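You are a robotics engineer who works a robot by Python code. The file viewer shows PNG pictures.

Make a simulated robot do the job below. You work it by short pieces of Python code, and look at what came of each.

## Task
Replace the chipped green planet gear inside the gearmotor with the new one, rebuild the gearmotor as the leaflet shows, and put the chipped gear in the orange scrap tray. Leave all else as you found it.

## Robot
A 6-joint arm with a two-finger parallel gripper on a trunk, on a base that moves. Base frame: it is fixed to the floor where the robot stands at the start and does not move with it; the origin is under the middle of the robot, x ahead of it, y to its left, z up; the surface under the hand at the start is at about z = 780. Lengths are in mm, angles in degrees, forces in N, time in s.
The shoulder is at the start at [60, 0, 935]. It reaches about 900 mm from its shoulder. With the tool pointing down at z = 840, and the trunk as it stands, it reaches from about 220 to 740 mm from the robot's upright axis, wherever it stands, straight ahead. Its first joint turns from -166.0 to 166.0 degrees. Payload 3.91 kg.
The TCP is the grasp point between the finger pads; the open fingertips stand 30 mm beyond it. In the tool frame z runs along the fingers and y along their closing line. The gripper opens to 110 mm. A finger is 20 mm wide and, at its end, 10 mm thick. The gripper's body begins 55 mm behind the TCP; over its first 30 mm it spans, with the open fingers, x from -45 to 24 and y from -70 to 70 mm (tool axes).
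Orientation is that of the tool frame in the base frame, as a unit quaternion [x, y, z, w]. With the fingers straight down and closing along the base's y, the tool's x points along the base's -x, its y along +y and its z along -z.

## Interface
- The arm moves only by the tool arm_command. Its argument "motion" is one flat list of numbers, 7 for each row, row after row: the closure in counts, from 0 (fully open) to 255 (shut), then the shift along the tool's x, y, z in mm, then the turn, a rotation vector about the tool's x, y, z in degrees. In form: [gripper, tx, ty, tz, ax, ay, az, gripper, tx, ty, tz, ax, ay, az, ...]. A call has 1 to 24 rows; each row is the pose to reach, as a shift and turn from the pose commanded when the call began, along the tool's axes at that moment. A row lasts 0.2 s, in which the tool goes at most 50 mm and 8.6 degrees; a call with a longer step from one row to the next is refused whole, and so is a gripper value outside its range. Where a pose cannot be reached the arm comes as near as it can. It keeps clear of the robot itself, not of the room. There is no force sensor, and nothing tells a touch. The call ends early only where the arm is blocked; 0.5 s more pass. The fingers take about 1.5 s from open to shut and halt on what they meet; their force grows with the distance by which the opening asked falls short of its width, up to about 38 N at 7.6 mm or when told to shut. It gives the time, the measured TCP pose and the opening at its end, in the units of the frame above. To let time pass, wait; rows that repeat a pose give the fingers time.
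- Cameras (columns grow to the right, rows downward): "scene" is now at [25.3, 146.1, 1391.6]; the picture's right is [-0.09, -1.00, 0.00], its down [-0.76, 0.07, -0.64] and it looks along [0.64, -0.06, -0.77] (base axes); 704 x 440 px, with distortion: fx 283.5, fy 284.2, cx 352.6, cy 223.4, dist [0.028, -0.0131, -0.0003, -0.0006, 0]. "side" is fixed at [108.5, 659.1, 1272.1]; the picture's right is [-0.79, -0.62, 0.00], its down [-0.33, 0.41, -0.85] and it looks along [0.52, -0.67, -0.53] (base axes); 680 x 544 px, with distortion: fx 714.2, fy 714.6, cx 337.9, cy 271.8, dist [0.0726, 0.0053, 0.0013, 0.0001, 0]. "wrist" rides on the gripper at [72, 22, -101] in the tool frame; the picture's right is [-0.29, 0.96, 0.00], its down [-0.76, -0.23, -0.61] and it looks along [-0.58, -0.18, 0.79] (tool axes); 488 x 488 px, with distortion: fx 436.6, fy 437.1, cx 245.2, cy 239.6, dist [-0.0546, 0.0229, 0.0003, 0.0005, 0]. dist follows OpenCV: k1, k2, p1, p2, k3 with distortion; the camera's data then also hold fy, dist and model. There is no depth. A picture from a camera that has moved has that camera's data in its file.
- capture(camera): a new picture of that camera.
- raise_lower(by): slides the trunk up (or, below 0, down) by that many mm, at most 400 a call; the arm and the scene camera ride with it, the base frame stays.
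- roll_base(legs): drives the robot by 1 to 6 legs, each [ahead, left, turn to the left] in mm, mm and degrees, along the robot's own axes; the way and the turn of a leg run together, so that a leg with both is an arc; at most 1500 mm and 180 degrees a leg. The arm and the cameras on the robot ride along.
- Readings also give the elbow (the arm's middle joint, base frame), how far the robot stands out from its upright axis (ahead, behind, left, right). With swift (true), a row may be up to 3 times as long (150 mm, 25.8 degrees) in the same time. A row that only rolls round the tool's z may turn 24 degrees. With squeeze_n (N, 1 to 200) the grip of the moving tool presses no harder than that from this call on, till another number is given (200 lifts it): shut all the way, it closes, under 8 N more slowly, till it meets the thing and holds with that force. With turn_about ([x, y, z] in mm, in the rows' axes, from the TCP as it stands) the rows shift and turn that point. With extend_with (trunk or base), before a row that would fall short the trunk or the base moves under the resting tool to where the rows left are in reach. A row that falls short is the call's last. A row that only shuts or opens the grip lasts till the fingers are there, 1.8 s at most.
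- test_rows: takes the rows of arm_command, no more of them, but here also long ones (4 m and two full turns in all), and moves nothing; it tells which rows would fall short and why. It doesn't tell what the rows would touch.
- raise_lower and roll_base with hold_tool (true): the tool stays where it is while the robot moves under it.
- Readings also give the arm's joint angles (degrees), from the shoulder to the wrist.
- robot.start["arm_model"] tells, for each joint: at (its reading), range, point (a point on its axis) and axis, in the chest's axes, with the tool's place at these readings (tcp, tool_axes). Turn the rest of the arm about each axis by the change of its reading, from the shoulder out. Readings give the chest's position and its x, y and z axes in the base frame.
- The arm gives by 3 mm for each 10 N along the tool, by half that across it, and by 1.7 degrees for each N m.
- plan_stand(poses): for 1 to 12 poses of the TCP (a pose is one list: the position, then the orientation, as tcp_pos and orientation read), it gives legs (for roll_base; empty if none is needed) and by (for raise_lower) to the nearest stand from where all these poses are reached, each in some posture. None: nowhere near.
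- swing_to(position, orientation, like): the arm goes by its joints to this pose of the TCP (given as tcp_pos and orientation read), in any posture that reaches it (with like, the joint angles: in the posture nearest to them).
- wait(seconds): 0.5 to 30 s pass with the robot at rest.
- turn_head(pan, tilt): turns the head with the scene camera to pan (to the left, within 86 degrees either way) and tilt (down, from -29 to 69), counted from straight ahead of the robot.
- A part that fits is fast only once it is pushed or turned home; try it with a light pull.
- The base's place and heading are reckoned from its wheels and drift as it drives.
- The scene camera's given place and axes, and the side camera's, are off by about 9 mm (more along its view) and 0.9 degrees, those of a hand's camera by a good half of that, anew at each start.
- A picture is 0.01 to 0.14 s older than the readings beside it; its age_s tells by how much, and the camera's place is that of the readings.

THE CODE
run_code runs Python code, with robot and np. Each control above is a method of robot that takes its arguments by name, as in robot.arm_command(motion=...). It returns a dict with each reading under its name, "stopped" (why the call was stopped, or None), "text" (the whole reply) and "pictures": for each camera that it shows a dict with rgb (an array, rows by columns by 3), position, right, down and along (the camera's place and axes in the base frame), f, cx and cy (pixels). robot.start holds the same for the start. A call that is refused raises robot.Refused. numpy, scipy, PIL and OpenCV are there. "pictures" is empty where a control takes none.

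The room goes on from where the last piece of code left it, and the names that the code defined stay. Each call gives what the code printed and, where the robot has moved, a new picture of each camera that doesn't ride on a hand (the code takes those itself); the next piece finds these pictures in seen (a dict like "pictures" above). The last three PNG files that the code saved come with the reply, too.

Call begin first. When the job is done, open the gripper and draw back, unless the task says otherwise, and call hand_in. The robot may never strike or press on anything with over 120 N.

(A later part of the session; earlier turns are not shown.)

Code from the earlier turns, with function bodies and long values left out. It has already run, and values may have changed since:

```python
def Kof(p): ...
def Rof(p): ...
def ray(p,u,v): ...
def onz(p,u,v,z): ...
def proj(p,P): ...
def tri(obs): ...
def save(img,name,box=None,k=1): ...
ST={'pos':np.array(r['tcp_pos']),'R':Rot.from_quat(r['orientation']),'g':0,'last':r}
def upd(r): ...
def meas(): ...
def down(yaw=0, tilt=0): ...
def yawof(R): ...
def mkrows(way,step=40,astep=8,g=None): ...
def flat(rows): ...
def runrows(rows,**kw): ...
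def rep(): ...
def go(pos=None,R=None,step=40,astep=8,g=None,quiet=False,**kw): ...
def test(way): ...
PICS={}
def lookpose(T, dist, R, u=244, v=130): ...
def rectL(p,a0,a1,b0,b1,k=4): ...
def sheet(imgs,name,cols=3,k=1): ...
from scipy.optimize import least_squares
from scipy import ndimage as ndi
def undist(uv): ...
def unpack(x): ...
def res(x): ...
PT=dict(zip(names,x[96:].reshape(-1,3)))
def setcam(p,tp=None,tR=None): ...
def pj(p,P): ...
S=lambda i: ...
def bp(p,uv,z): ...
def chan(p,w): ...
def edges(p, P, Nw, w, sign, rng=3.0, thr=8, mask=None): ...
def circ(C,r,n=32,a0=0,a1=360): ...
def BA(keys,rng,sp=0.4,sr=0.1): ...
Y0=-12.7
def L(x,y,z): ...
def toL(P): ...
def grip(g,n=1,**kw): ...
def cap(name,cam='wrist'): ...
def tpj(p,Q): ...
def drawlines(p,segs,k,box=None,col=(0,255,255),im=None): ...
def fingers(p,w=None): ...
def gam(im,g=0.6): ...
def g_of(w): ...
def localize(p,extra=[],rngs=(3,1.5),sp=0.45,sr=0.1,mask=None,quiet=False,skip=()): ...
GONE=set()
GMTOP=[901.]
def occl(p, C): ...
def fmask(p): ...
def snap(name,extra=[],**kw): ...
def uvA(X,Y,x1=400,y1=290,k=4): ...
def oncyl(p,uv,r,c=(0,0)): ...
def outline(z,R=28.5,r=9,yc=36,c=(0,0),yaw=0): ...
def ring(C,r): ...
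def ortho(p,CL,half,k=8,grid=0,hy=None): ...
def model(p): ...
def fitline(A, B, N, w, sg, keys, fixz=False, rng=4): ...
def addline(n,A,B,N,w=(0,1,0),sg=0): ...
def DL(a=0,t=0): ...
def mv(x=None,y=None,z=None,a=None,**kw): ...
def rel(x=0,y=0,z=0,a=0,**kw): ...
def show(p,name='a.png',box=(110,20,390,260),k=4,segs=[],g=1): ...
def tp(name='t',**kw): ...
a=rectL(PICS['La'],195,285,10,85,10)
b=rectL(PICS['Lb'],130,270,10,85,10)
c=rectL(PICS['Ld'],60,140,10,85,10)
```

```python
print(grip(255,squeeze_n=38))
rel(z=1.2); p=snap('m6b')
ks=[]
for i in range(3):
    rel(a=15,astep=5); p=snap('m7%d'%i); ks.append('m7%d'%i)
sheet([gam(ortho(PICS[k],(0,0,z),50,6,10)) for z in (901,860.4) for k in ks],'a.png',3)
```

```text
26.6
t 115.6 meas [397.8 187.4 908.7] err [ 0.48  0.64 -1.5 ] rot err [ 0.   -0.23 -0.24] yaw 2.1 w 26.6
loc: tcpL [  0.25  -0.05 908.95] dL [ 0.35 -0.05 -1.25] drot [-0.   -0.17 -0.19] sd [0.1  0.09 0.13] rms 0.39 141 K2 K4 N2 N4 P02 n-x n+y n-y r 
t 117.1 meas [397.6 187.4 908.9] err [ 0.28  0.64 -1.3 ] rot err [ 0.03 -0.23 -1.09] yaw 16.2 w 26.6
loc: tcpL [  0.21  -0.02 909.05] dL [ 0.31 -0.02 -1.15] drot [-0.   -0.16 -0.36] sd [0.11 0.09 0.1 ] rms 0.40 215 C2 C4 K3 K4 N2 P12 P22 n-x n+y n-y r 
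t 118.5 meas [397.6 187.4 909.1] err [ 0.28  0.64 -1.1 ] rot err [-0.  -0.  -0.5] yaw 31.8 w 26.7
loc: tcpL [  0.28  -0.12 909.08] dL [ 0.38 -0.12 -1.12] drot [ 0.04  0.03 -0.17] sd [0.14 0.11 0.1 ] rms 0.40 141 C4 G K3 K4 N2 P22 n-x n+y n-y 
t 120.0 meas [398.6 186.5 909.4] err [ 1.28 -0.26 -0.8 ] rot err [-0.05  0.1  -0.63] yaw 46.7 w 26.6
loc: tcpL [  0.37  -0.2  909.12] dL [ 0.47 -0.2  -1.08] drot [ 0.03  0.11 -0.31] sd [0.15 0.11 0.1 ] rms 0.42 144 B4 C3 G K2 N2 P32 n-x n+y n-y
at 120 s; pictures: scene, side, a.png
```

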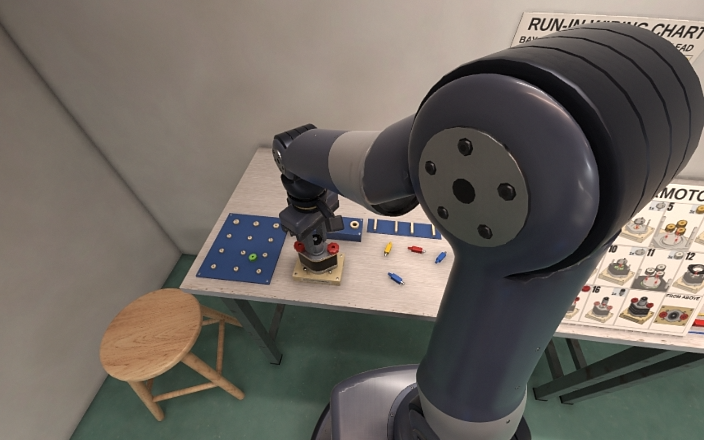

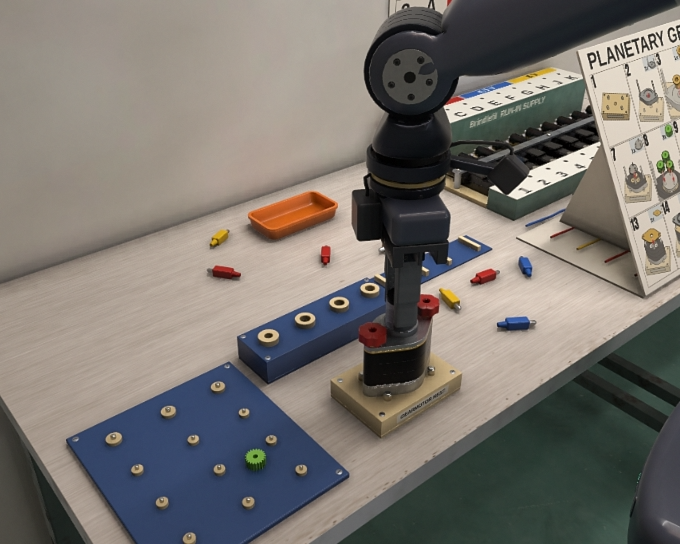

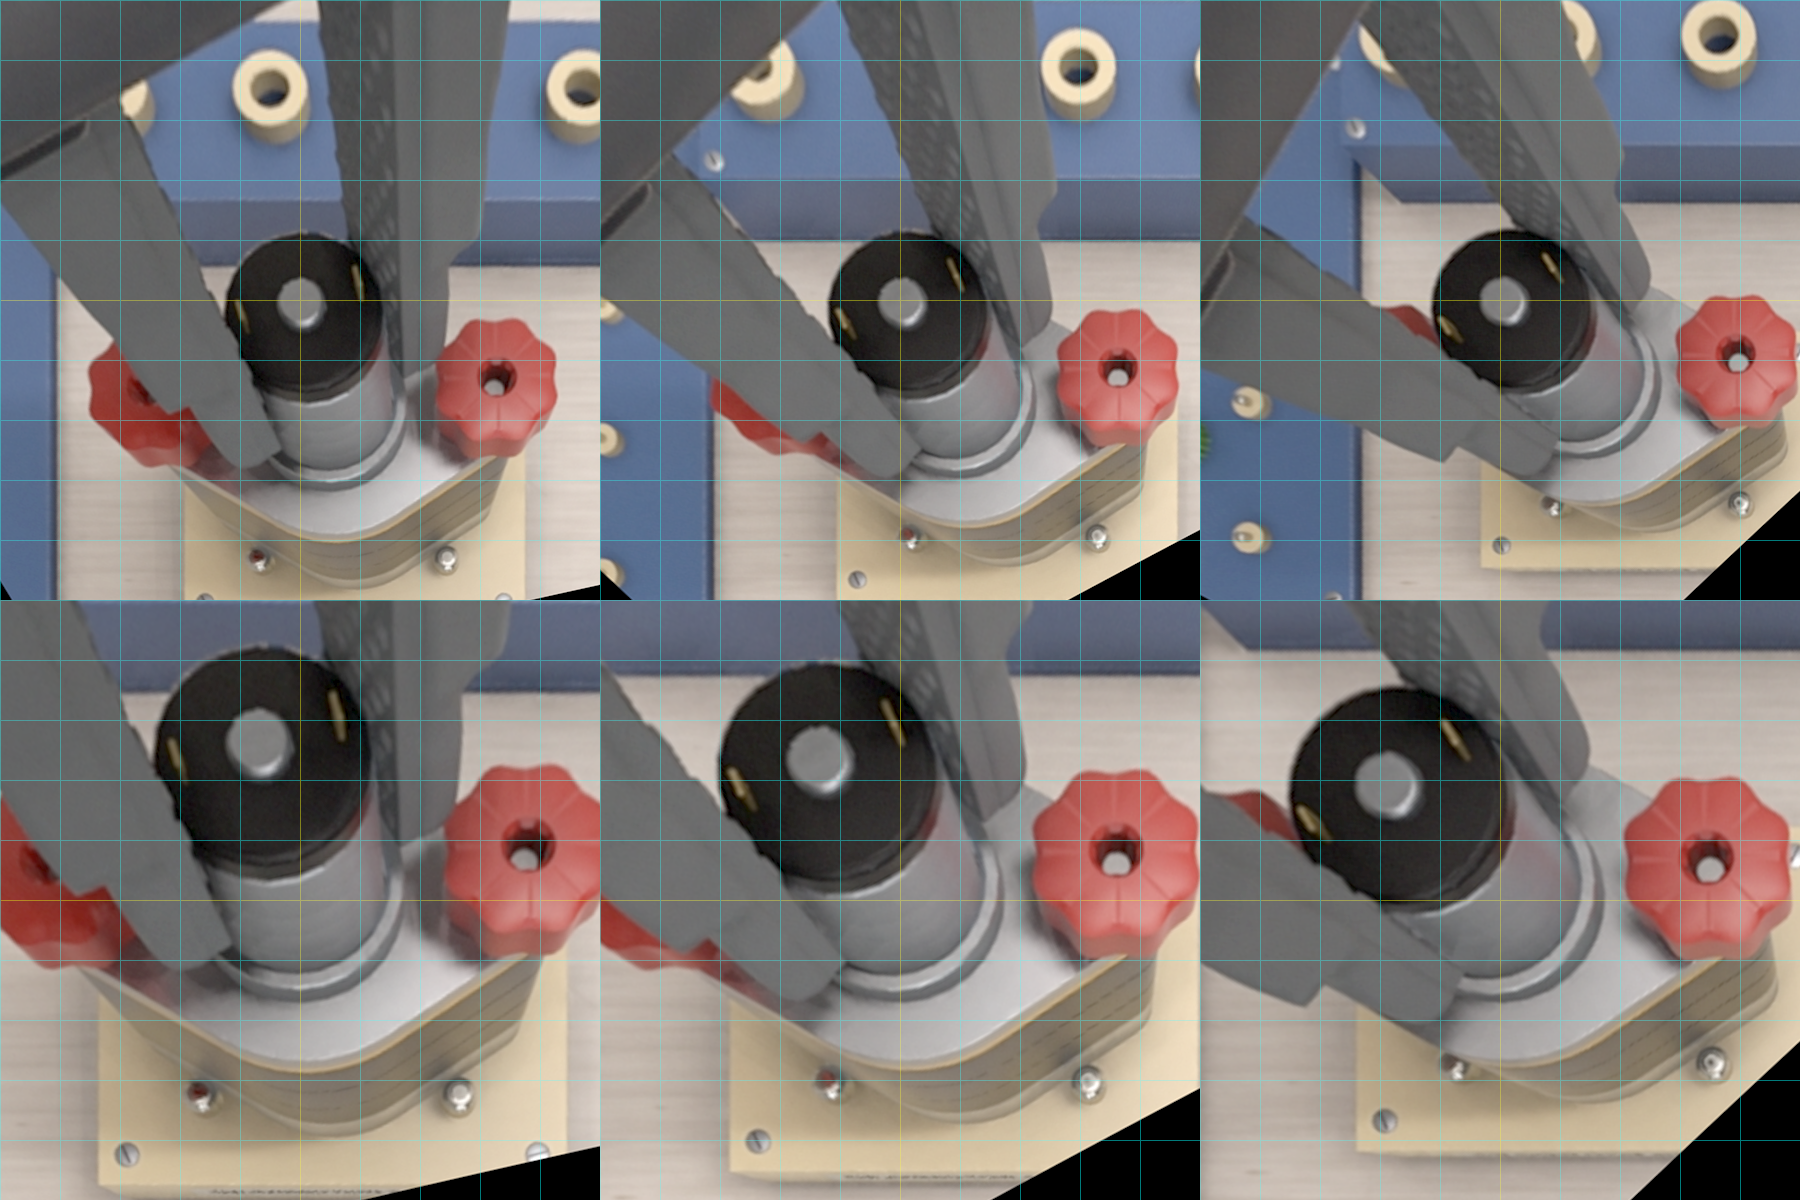

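```python
rel(z=-1.2); print(grip(g_of(40))); p=snap('m8')
def fitcirc(pics,C,r,w,sg,fitz=True,fitr=True,rngs=(4,2),a0=0,a1=360,n=36,thr=8,usemask=True):
    x=np.r_[C,r].astype(float)
    for rng in rngs:
        E=[]
        for p in pics:
            P,N=circ(L(*x[:3]),x[3],n,a0+Y0,a1+Y0); e,sc,ok=edges(p,P,N,w,sg,rng,thr,fmask(p) if usemask else None)
            if len(e): E.append((p,e,sc))
        x0=x.copy()
        def res(x):
            o=[(np.linalg.norm(bp(p,e,x[2])-L(*x[:3]),axis=1)-x[3])*sc/0.3 for p,e,sc in E]; o=np.concatenate(o)
            return np.r_[np.sign(o)*np.sqrt(np.log1p(o*o)),(x[2]-C[2])*(0.05 if fitz else 1000),(x[3]-r)*(0.05 if fitr else 1000)]
        so=least_squares(res,x); x=so.x
    return x,len(so.fun)-2,round(so.fun[:-2].std(),2)
print(fitcirc([PICS['m1']],(0,0,900.62),3.6,(0,1,0),1,fitz=False))
print(fitcirc([PICS['m8']],(0,0,900.62),3.6,(0,1,0),1,fitz=False))
sheet([gam(ortho(PICS[k],(0,0,z),30,10,10)) for z in (901,) for k in ('m1','m72','m8')],'a.png',3)
```

```text
t 120.9 meas [398.6 186.5 909.4] err [ 1.28 -0.26  0.4 ] rot err [ 0.16  0.2  -0.38] yaw 46.9 w 26.6
39.9
loc: tcpL [  0.54  -0.29 908.49] dL [ 0.64 -0.29 -0.51] drot [-0.05  0.07  0.13] sd [0.16 0.13 0.11] rms 0.47 129 B4 C3 K2 N2 P32 n-x n+y n-y 
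(array([ -0.09,   0.02, 900.62,   3.51]), 30, np.float64(0.73))
(array([ -0.7 ,  -0.1 , 900.62,   3.79]), 36, np.float64(0.9))
at 122 s; pictures: scene, side, a.png
```

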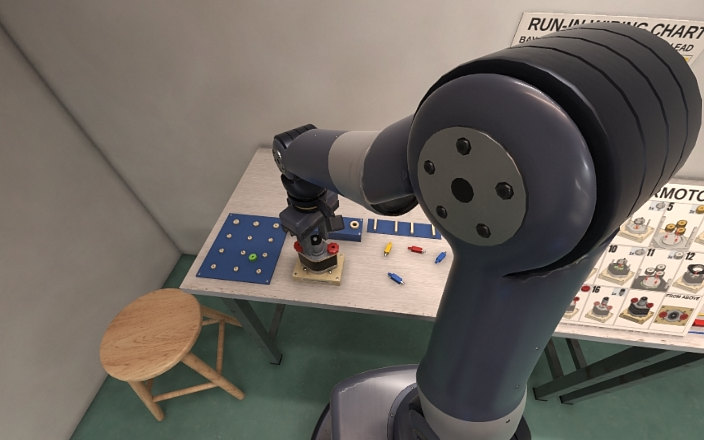

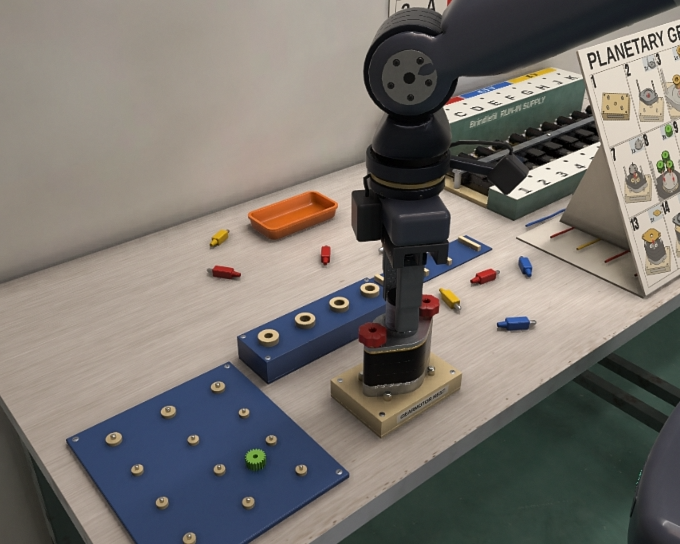

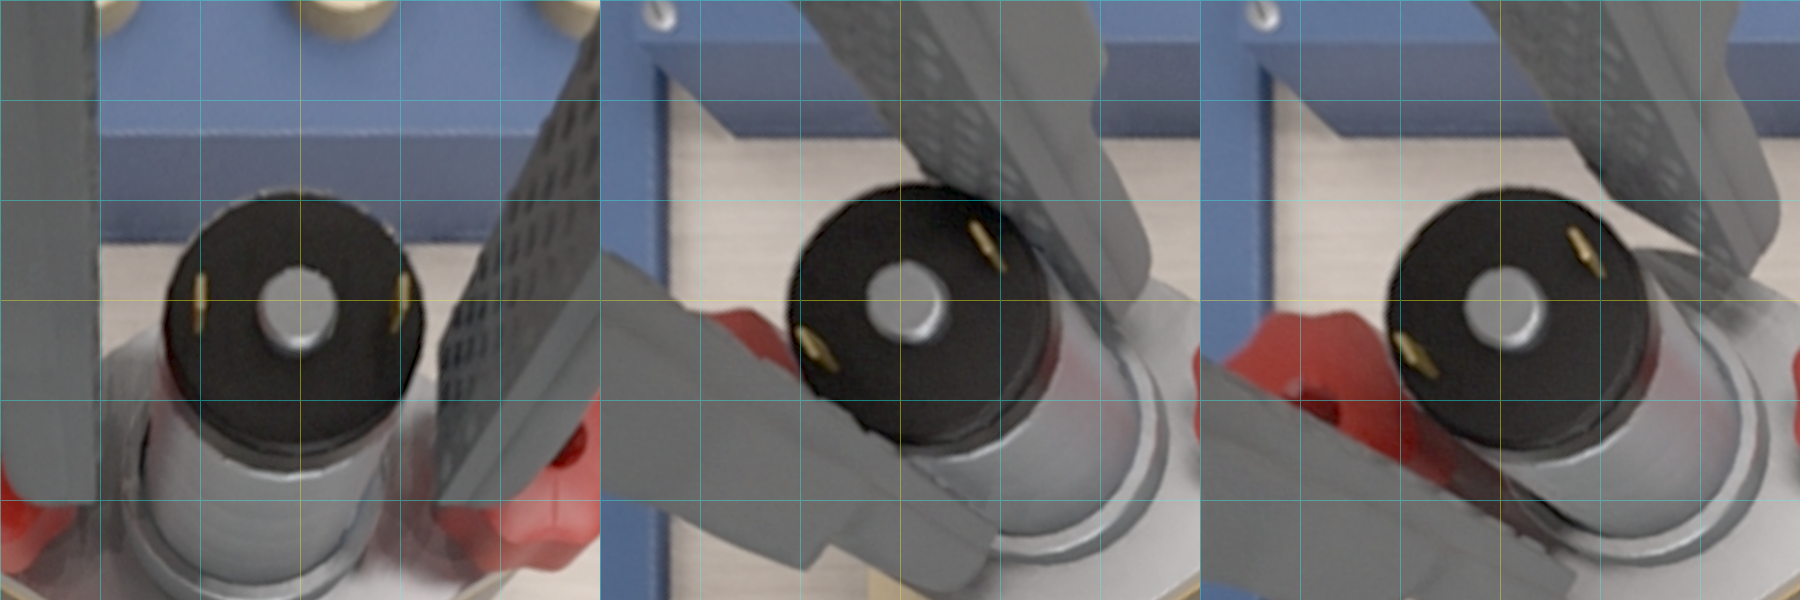

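```python
def term(p,C=(0,0,902)):
    im=ortho(p,C,16,10).astype(float); m=(im[...,0]-im[...,2]>18)&(im[...,1]-im[...,2]>12)
    yy,xx=np.mgrid[:320,:320]; r_=np.hypot(yy-160,xx-160); m&=(r_>70)&(r_<125)
    lab,n=ndi.label(m); sz=ndi.sum(m,lab,range(1,n+1)); idx=np.argsort(sz)[::-1][:2]+1
    c=np.array(ndi.center_of_mass(m,lab,idx)); c=c[np.argsort(c[:,1])]; d_=c[1]-c[0]
    return np.degrees(np.arctan2(-d_[0],d_[1]))
print([round(term(PICS[k]),1) for k in ('m1','m2','m4','m5','m6','m6b','m70','m71','m72','m8')])
mv(-0.3,0,909,10,quiet=True); p=snap('m9'); print(term(p))
print(grip(255,squeeze_n=38)); rel(z=1.5); p=snap('m10'); print(term(p))
rel(a=20,astep=0.85); p=snap('m11'); print(term(p))
rel(a=20,astep=0.85); p=snap('m12'); print(term(p))
sheet([gam(ortho(PICS[k],(0,0,z),30,10,10)) for z in (901,) for k in ('m10','m11','m12')],'a.png',3)
```

```text
[np.float64(0.4), np.float64(-0.2), np.float64(0.1), np.float64(4.0), np.float64(7.6), np.float64(7.1), np.float64(14.1), np.float64(22.2), np.float64(30.2), np.float64(30.6)]
loc: tcpL [ -0.43  -0.06 908.61] dL [-0.13 -0.06 -0.39] drot [0.04 0.1  0.13] sd [0.12 0.1  0.13] rms 0.32 121 C3 N2 N4 n-x n+y n-y r 
30.73332595366185
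27.0
t 125.3 meas [397.2 187.2 909.4] err [ 0.08  0.4  -1.1 ] rot err [0.12 0.11 0.18] yaw -2.5 w 27.0
loc: tcpL [  0.02  -0.32 909.15] dL [ 0.32 -0.32 -1.35] drot [0.04 0.18 0.09] sd [0.11 0.09 0.13] rms 0.33 136 B3 C3 K2 N2 N4 n-x n+y n-y r 
30.207528948686036
t 130.8 meas [398.  186.4 909.7] err [ 0.88 -0.4  -0.8 ] rot err [ 0.15 -0.21 -0.62] yaw 16.7 w 27.0
loc: tcpL [ -0.03  -0.16 909.33] dL [ 0.27 -0.16 -1.17] drot [-0.06 -0.1  -0.23] sd [0.11 0.09 0.11] rms 0.38 215 C2 C4 K3 K4 N2 P12 P22 n-x n+y n-y r 
50.36496357235598
t 136.4 meas [399.2 186.9 910. ] err [ 2.08  0.1  -0.5 ] rot err [ 0.07  0.15 -0.58] yaw 36.7 w 27.0
loc: tcpL [  0.22  -0.23 909.14] dL [ 0.52 -0.23 -1.36] drot [ 0.03  0.03 -0.22] sd [0.13 0.11 0.08] rms 0.42 208 B4 C3 C4 G K4 N2 P22 P32 n-x n+y n-y 
68.92551996270363
at 137 s; pictures: scene, side, a.png
```

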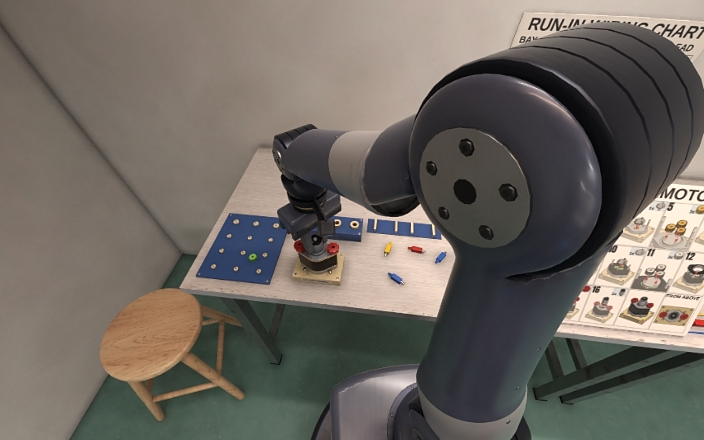

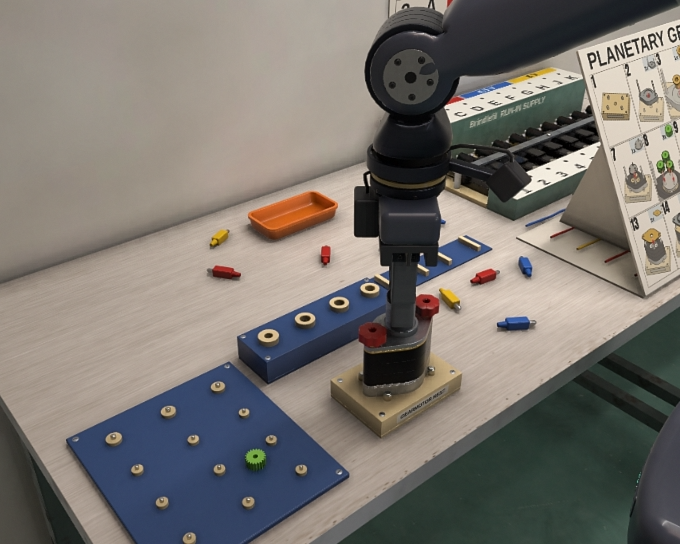

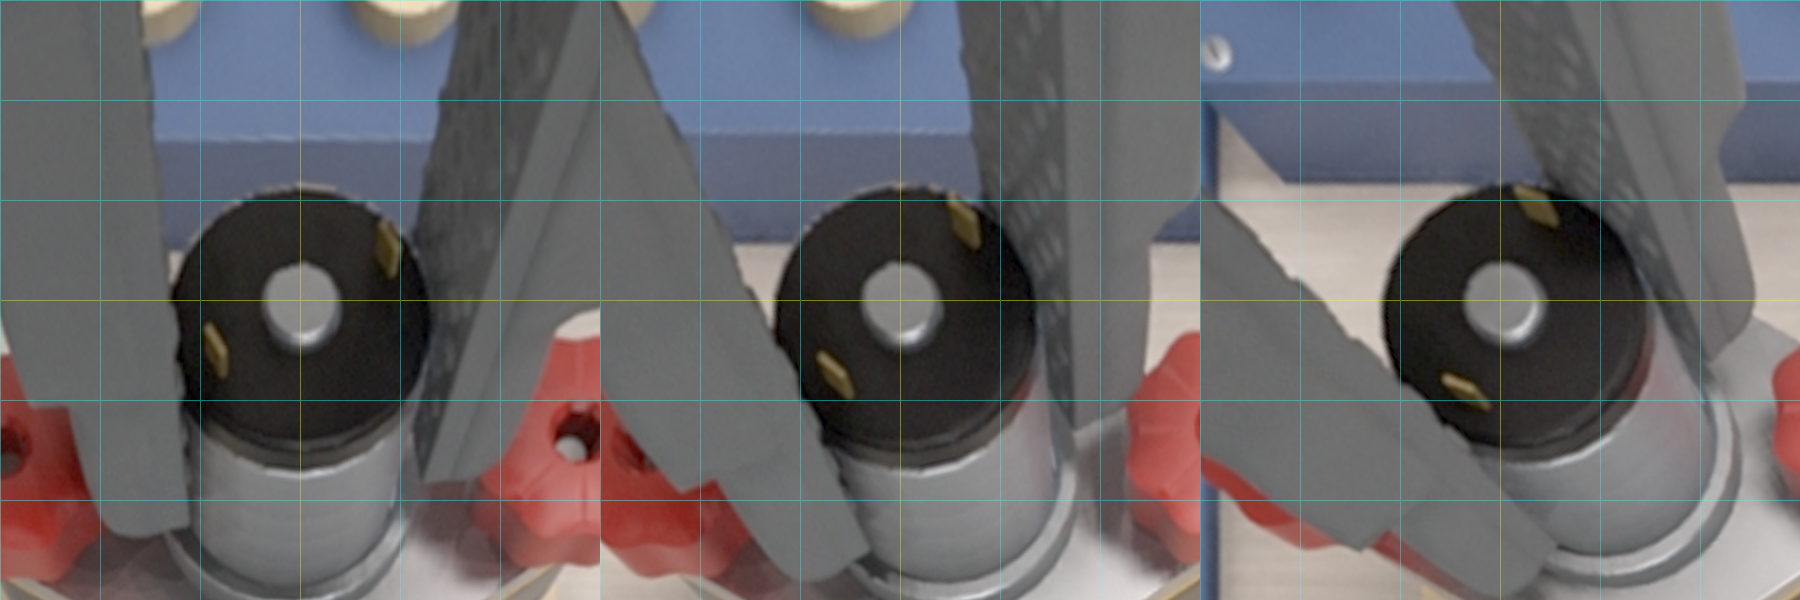

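```python
rel(z=0.4,quiet=True)
ks=[]
for i in range(3):
    rel(a=20,astep=0.85,quiet=True); p=snap('m13%d'%i); print(term(p)); ks.append('m13%d'%i)
sheet([gam(ortho(PICS[k],(0,0,z),40,7,10)) for z in (901,) for k in ks],'a.png',3)
```

```text
loc: tcpL [  0.43  -0.11 909.11] dL [ 0.73 -0.11 -1.79] drot [ 0.04  0.1  -0.11] sd [0.13 0.12 0.11] rms 0.44 172 B4 C2 C3 N2 N3 P32 n-x n+y n-y 
-89.86112140876945
loc: tcpL [  0.02  -0.16 909.4 ] dL [ 0.32 -0.16 -1.5 ] drot [-0.07 -0.02 -0.21] sd [0.12 0.12 0.14] rms 0.42 169 C1 C2 K1 N3 P22 n-x n+x 
-70.9418318888604
loc: tcpL [  0.11  -0.06 909.48] dL [ 0.41 -0.06 -1.42] drot [-0.06  0.06 -0.12] sd [0.12 0.13 0.13] rms 0.48 129 C1 K2 P02 P32 n-x n+x 
-52.62865888820101
at 154 s; pictures: scene, side, a.png
```

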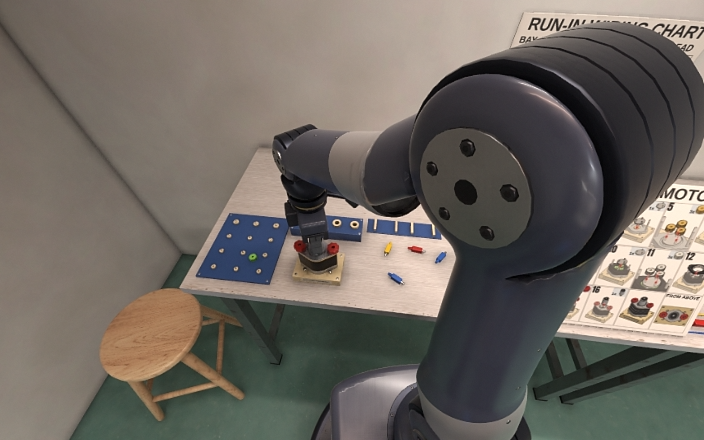

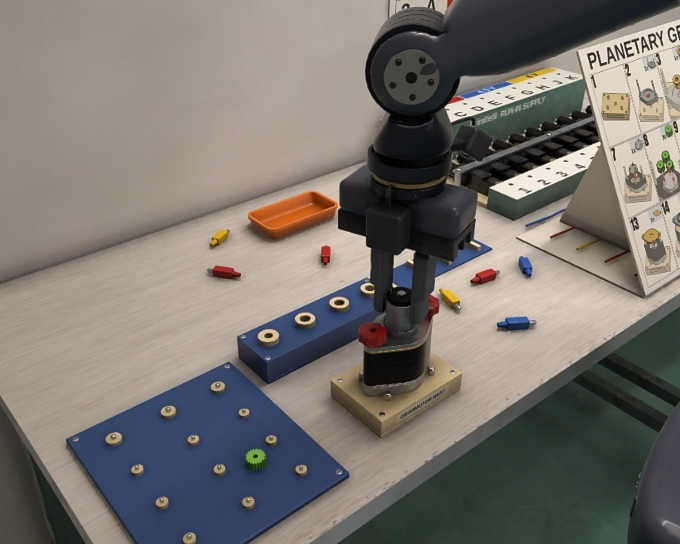

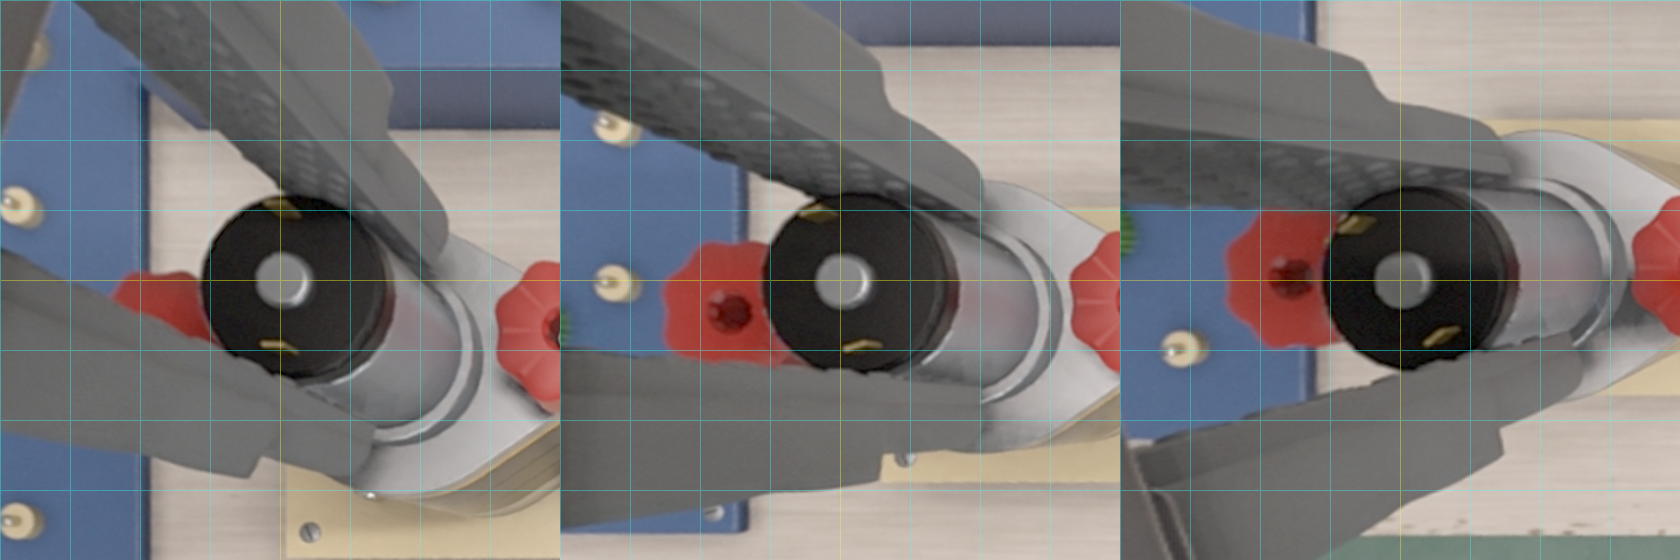

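```python
mv(0,0,909,quiet=True); grip(g_of(45)); mv(z=960,quiet=True); grip(0)
R=down(Y0+20,35); P=lookpose(L(0,0,850),250,R,v=130)
go(L(-40,-10,975),DL(20,10),quiet=True); go(P,R); p=snap('A3')
def arcz(p,r,z,w,sg,c=(0,0),half=35,rng=2.5):
    # height of a horizontal front edge on a cylinder of radius r
    o=toL(p['position']); a=np.degrees(np.arctan2(o[1]-c[1],o[0]-c[0]))+Y0
    P,N=circ(L(c[0],c[1],z),r,30,a-half,a+half); e,sc,ok=edges(p,P,N,w,sg,rng,4)
    zs=[oncyl(p,uv,r,c)[2] for uv in e]; return round(np.median(zs),2),len(zs)
for k in ('A1','A3'):
    p=PICS[k]; print(k,'cap/body',arcz(p,13.5,894.3,(0,1,0),-1),'brass top',arcz(p,26.5,855.3,(1,0,-1),-1),'brass bottom',arcz(p,26.5,853.5,(1,0,0),1),'collar',arcz(p,16.4,866.5,(0,1,0),1))
sheet([show(PICS[k],None,(150,60,350,240),4) for k in ('A1','A3')],'a.png',2)
```

```text
t 161.2 meas [306.3 182.3 943.1] err [ 1.27 -0.24  0.7 ] rot err [ 0.03 -0.34 -0.08] yaw 7.2 w 110.2
loc: tcpL [-89.24 -25.26 942.4 ] dL [-0.04 -0.86  0.01] drot [-0.08 -0.14  0.  ] sd [0.1  0.11 0.12] rms 0.45 256 C4 G K4 N2 N3 N4 P02 P11 P12 P22 n+y n-y r 
A1 cap/body (np.float64(894.37), 30) brass top (np.float64(856.24), 30) brass bottom (np.float64(853.87), 30) collar (np.float64(866.72), 30)
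A3 cap/body (np.float64(894.17), 30) brass top (np.float64(856.16), 30) brass bottom (np.float64(853.86), 30) collar (np.float64(866.57), 30)
at 162 s; pictures: scene, side, a.png
```

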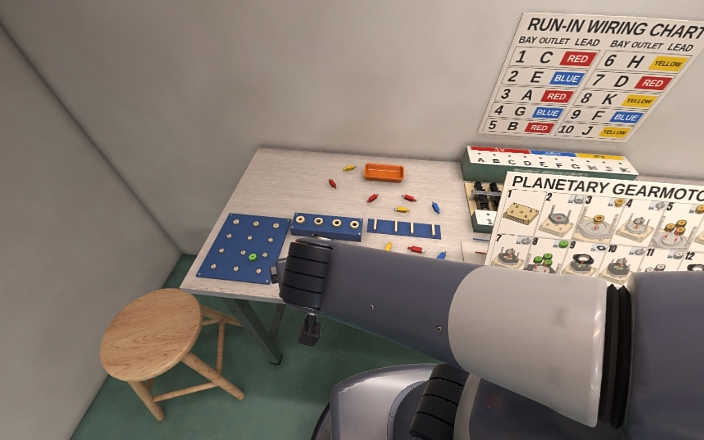

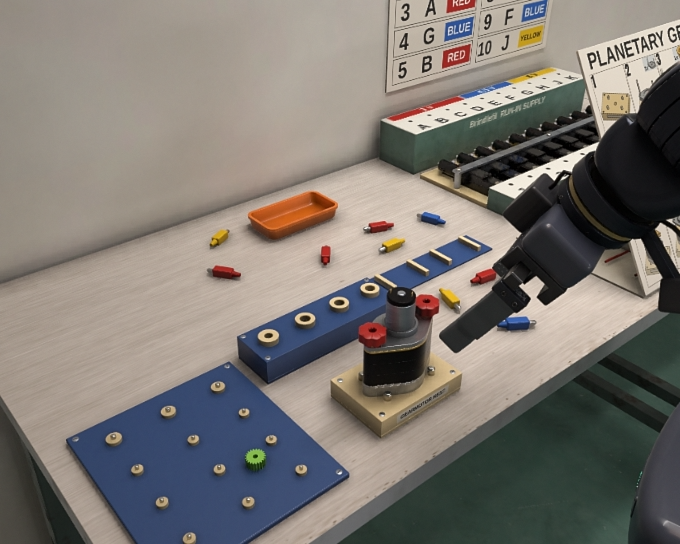

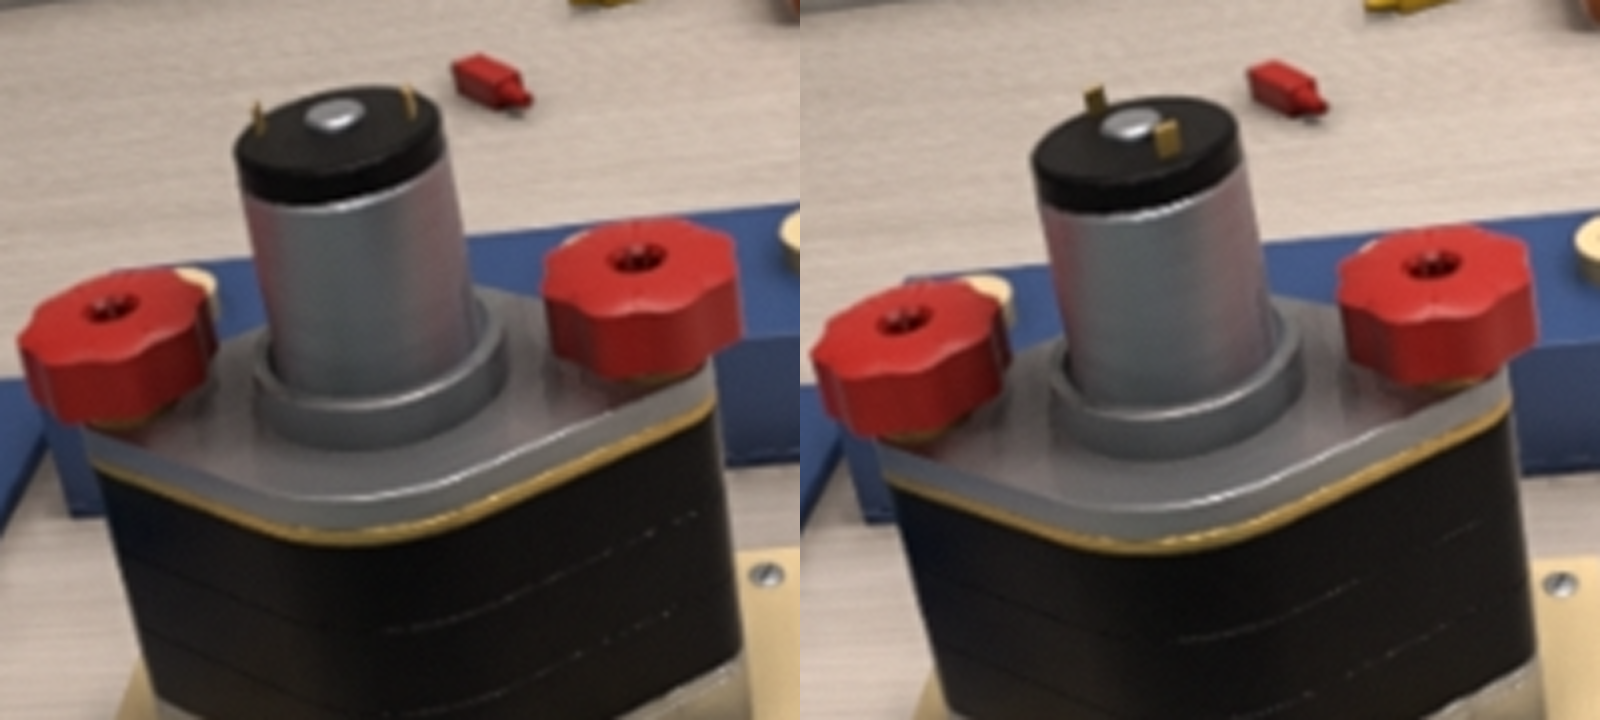

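```python
go(L(-30,-10,980),DL(30,10),quiet=True); mv(0,0,960,120,quiet=True); grip(g_of(42))
mv(z=903,step=15); p=snap('m20'); print(term(p))
print(grip(255,squeeze_n=38)); p=snap('m21')
def path(fn,n,g=None):
    g=ST['g'] if g is None else g
    return [(L(*fn(i)[:3]),DL(fn(i)[3]),g) for i in range(1,n+1)]
runrows(path(lambda i:(0,0,903+6*np.clip((i-6)/14,0,1),120-2*i),24)); rep()
p=cap('m22'); localize(p); print(term(p))
sheet([show(PICS[k],None,k=3) for k in ('m21','m22')],'a.png',2)
```

```text
t 168.2 meas [398.  186.9 902.8] err [ 0.58  0.17 -0.2 ] rot err [ 0.09 -0.07  0.2 ] yaw 107.5 w 41.7
loc: tcpL [  0.71   0.37 902.56] dL [ 0.71  0.37 -0.44] drot [ 0.03 -0.06  0.23] sd [0.09 0.12 0.15] rms 0.40 132 B4 K2 N4 P01 P02 P32 n-x n+x 
-53.228433907271935
26.8
loc: tcpL [  0.1    0.13 903.07] dL [0.1  0.13 0.07] drot [-0.06  0.02  0.25] sd [0.09 0.12 0.15] rms 0.44 157 B4 K2 N4 P01 P02 P12 P32 n-x n+x 
t 174.8 meas [398.  187.2 909.5] err [0.58 0.47 0.5 ] rot err [ 0.06 -0.1   0.03] yaw 59.3 w 26.7
loc: tcpL [  0.62  -0.2  909.04] dL [ 0.62 -0.2   0.04] drot [-0.07 -0.18  0.08] sd [0.12 0.11 0.1 ] rms 0.43 181 B4 C2 C3 N2 N3 P32 n-x n+x n+y n-y 
77.9378156412491
at 175 s; pictures: scene, side, a.png
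```

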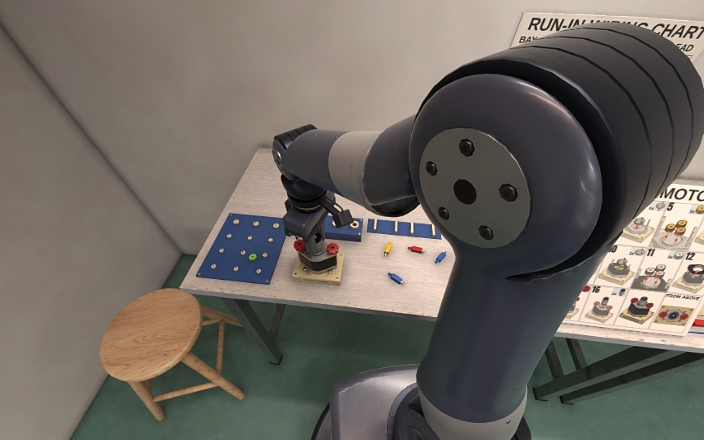

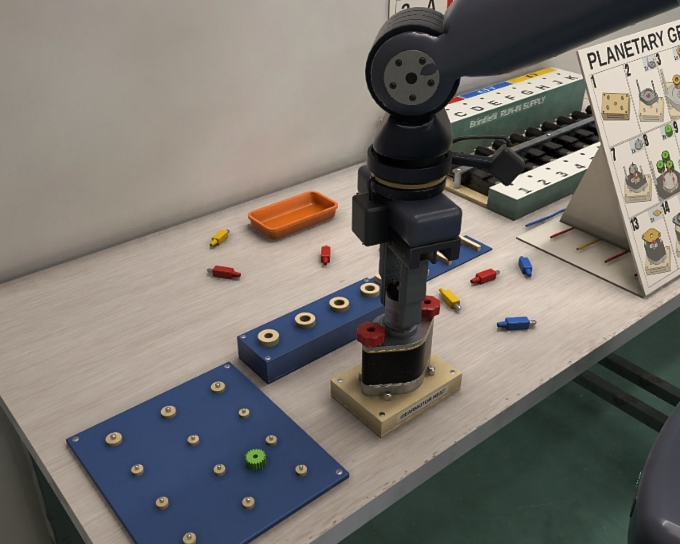

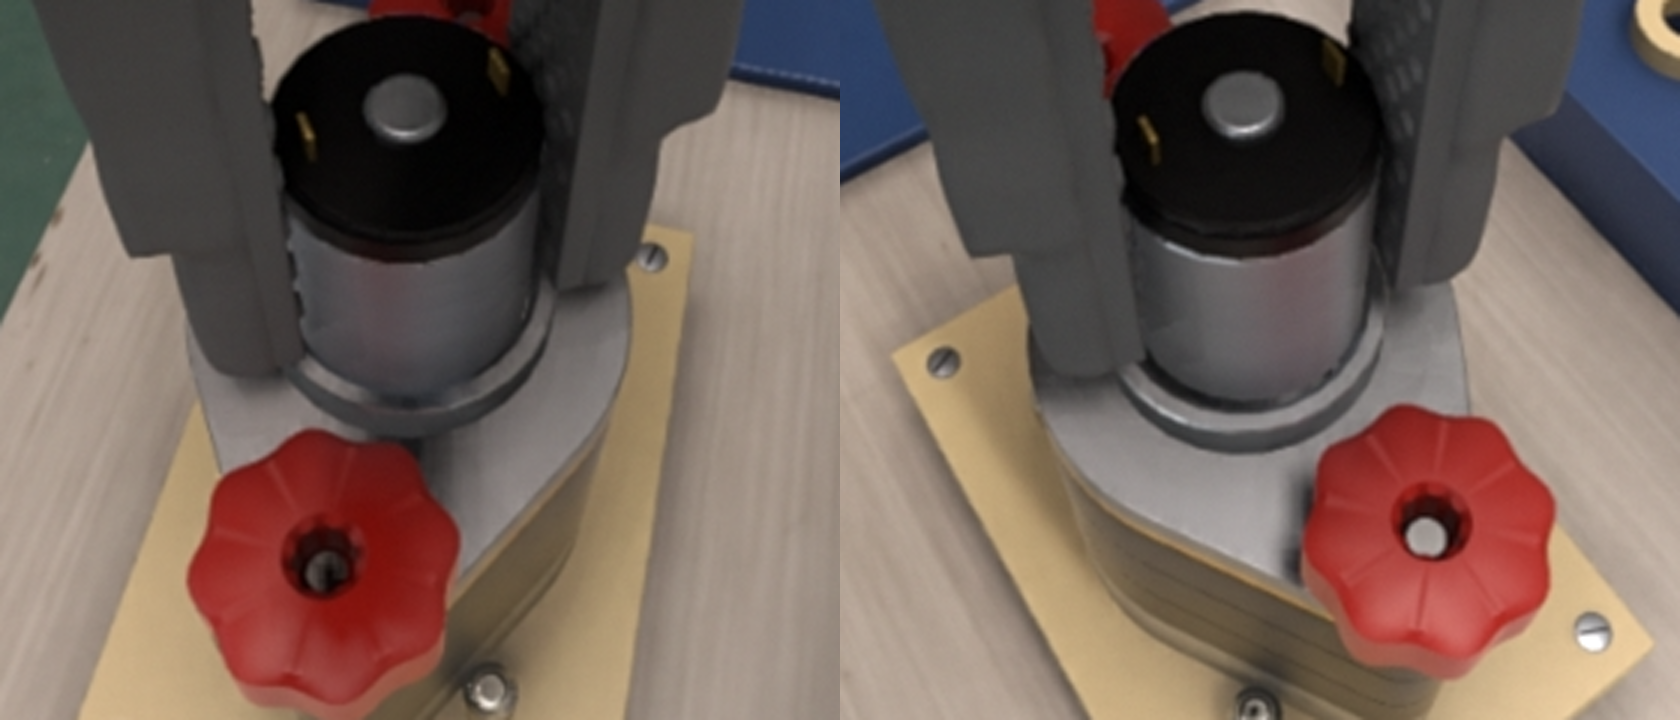

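```python
mv(-0.2,0.1,918,step=2,quiet=True); p=snap('m23')
mv(z=950,step=6); GMTOP[0]=876; p=snap('m24')
mv(a=0,quiet=True); p=snap('m25')
q=cap('sd1','side')
sheet([show(PICS[k],None,k=3) for k in ('m23','m24','m25')],'a.png',3); save(q,'b.png',(330,200,480,420),5)
```

```text
loc: tcpL [  0.32   0.05 918.06] dL [ 0.52 -0.05  0.06] drot [-0.05 -0.18  0.11] sd [0.12 0.1  0.09] rms 0.41 204 B4 C2 C3 N2 N3 P12 P32 n-x n+x n+y n-y 
t 178.1 meas [396.8 187.1 950.9] err [-0.44  0.22  0.9 ] rot err [ 0.01 -0.26  0.13] yaw 59.4 w 26.7
loc: tcpL [  0.34  -0.36 950.61] dL [ 0.54 -0.46  0.61] drot [-0.06 -0.18  0.1 ] sd [0.13 0.11 0.1 ] rms 0.42 262 B4 C2 C3 K4 N2 N3 P02 P12 P31 P32 n-x n+x n+y n-y 
loc: tcpL [  0.45   0.23 950.5 ] dL [0.65 0.13 0.5 ] drot [-0.04 -0.09  0.21] sd [0.18 0.1  0.15] rms 0.32 162 B3 C1 K1 K2 N4 n-x n+y n-y r
at 181 s; pictures: scene, side, b.png
```

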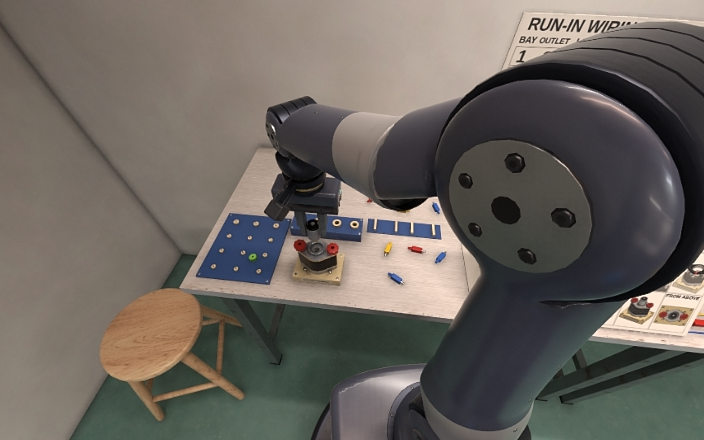

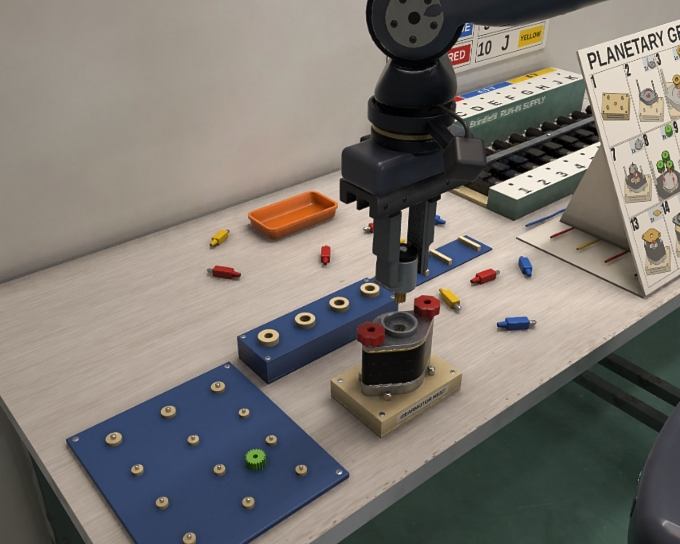

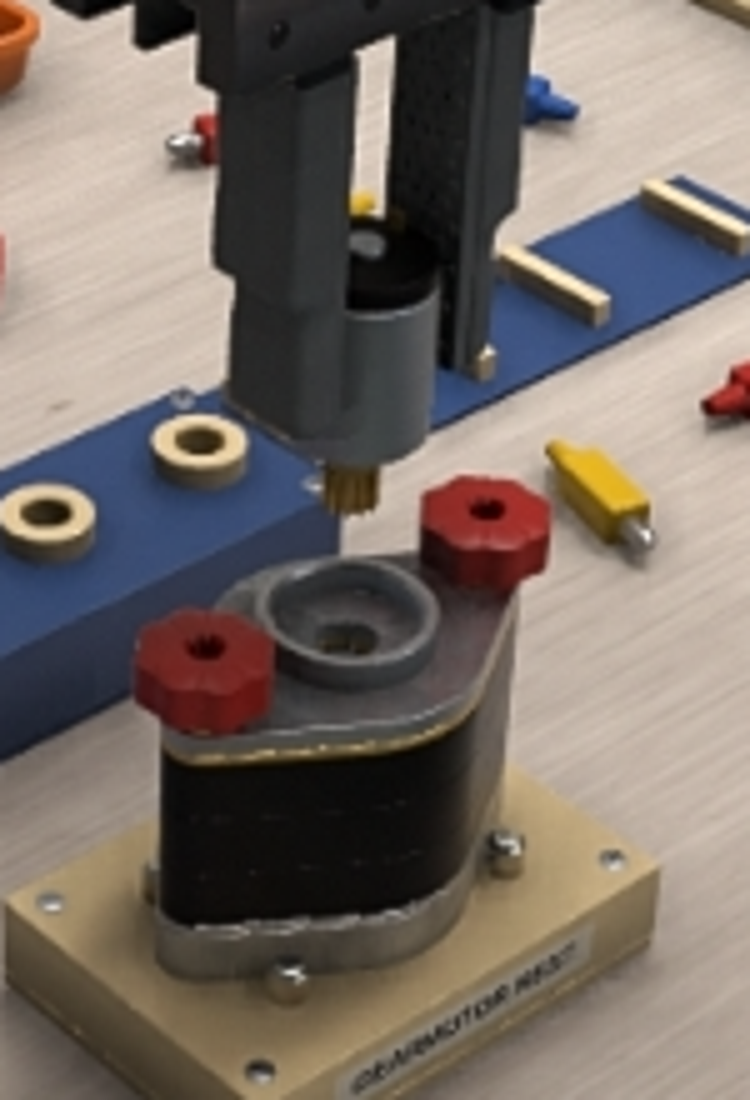

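```python
def servo(x,y,z,a=None,tol=0.25,n=5,name='sv',extra=[],ztol=0.6,**kw):
    T=np.array([x,y,z],float); mv(x,y,z,a,quiet=True,**kw)
    for i in range(n):
        p=snap(name,extra,quiet=True); e=T-toL(p['etp'])
        if np.hypot(e[0],e[1])<tol and abs(e[2])<ztol: break
        if i<n-1:
            c=toL(ST['pos'])+e*0.7; c=T+np.clip(c-T,-1,1); go(L(*c),quiet=True)
    print('servo',i,'tcpL',toL(p['etp']),'cmd',toL(ST['pos']),'drot',p.get('dx',np.zeros(6))[3:]); return p
def inhand(p,C):
    return p['etR'].inv().apply(L(*C)-p['etp'])
p=PICS['m25']; c=fitcirc([p],toL(p['etp'])+[0,0,-2.45],3.6,(0,1,0),1,fitz=False); print(c, inhand(p,c[0][:3]))
p=PICS['m21']; c=fitcirc([p],toL(p['etp'])+[0,0,-2.45],3.6,(0,1,0),1,fitz=False); print(c, inhand(p,c[0][:3]))
C4=toL(PT['C4'])
mv(C4[0],C4[1],950,quiet=True); p=servo(C4[0],C4[1],880,step=20,name='m26')
q=cap('sd1','side'); save(q,'b.png',(310,180,440,320),6); show(p)
```

```text
(array([  1.19,   0.25, 948.05,   3.53]), 33, np.float64(0.88)) [-0.74  0.02  2.45]
(array([  0.06,  -0.13, 900.62,   3.98]), 36, np.float64(0.86)) [0.21 0.16 2.45]
servo 1 tcpL [119.59 -70.05 879.71] cmd [119.59 -70.13 879.62] drot [-0.11 -0.06  0.16]
at 185 s; pictures: scene, side, b.png, a.png
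```

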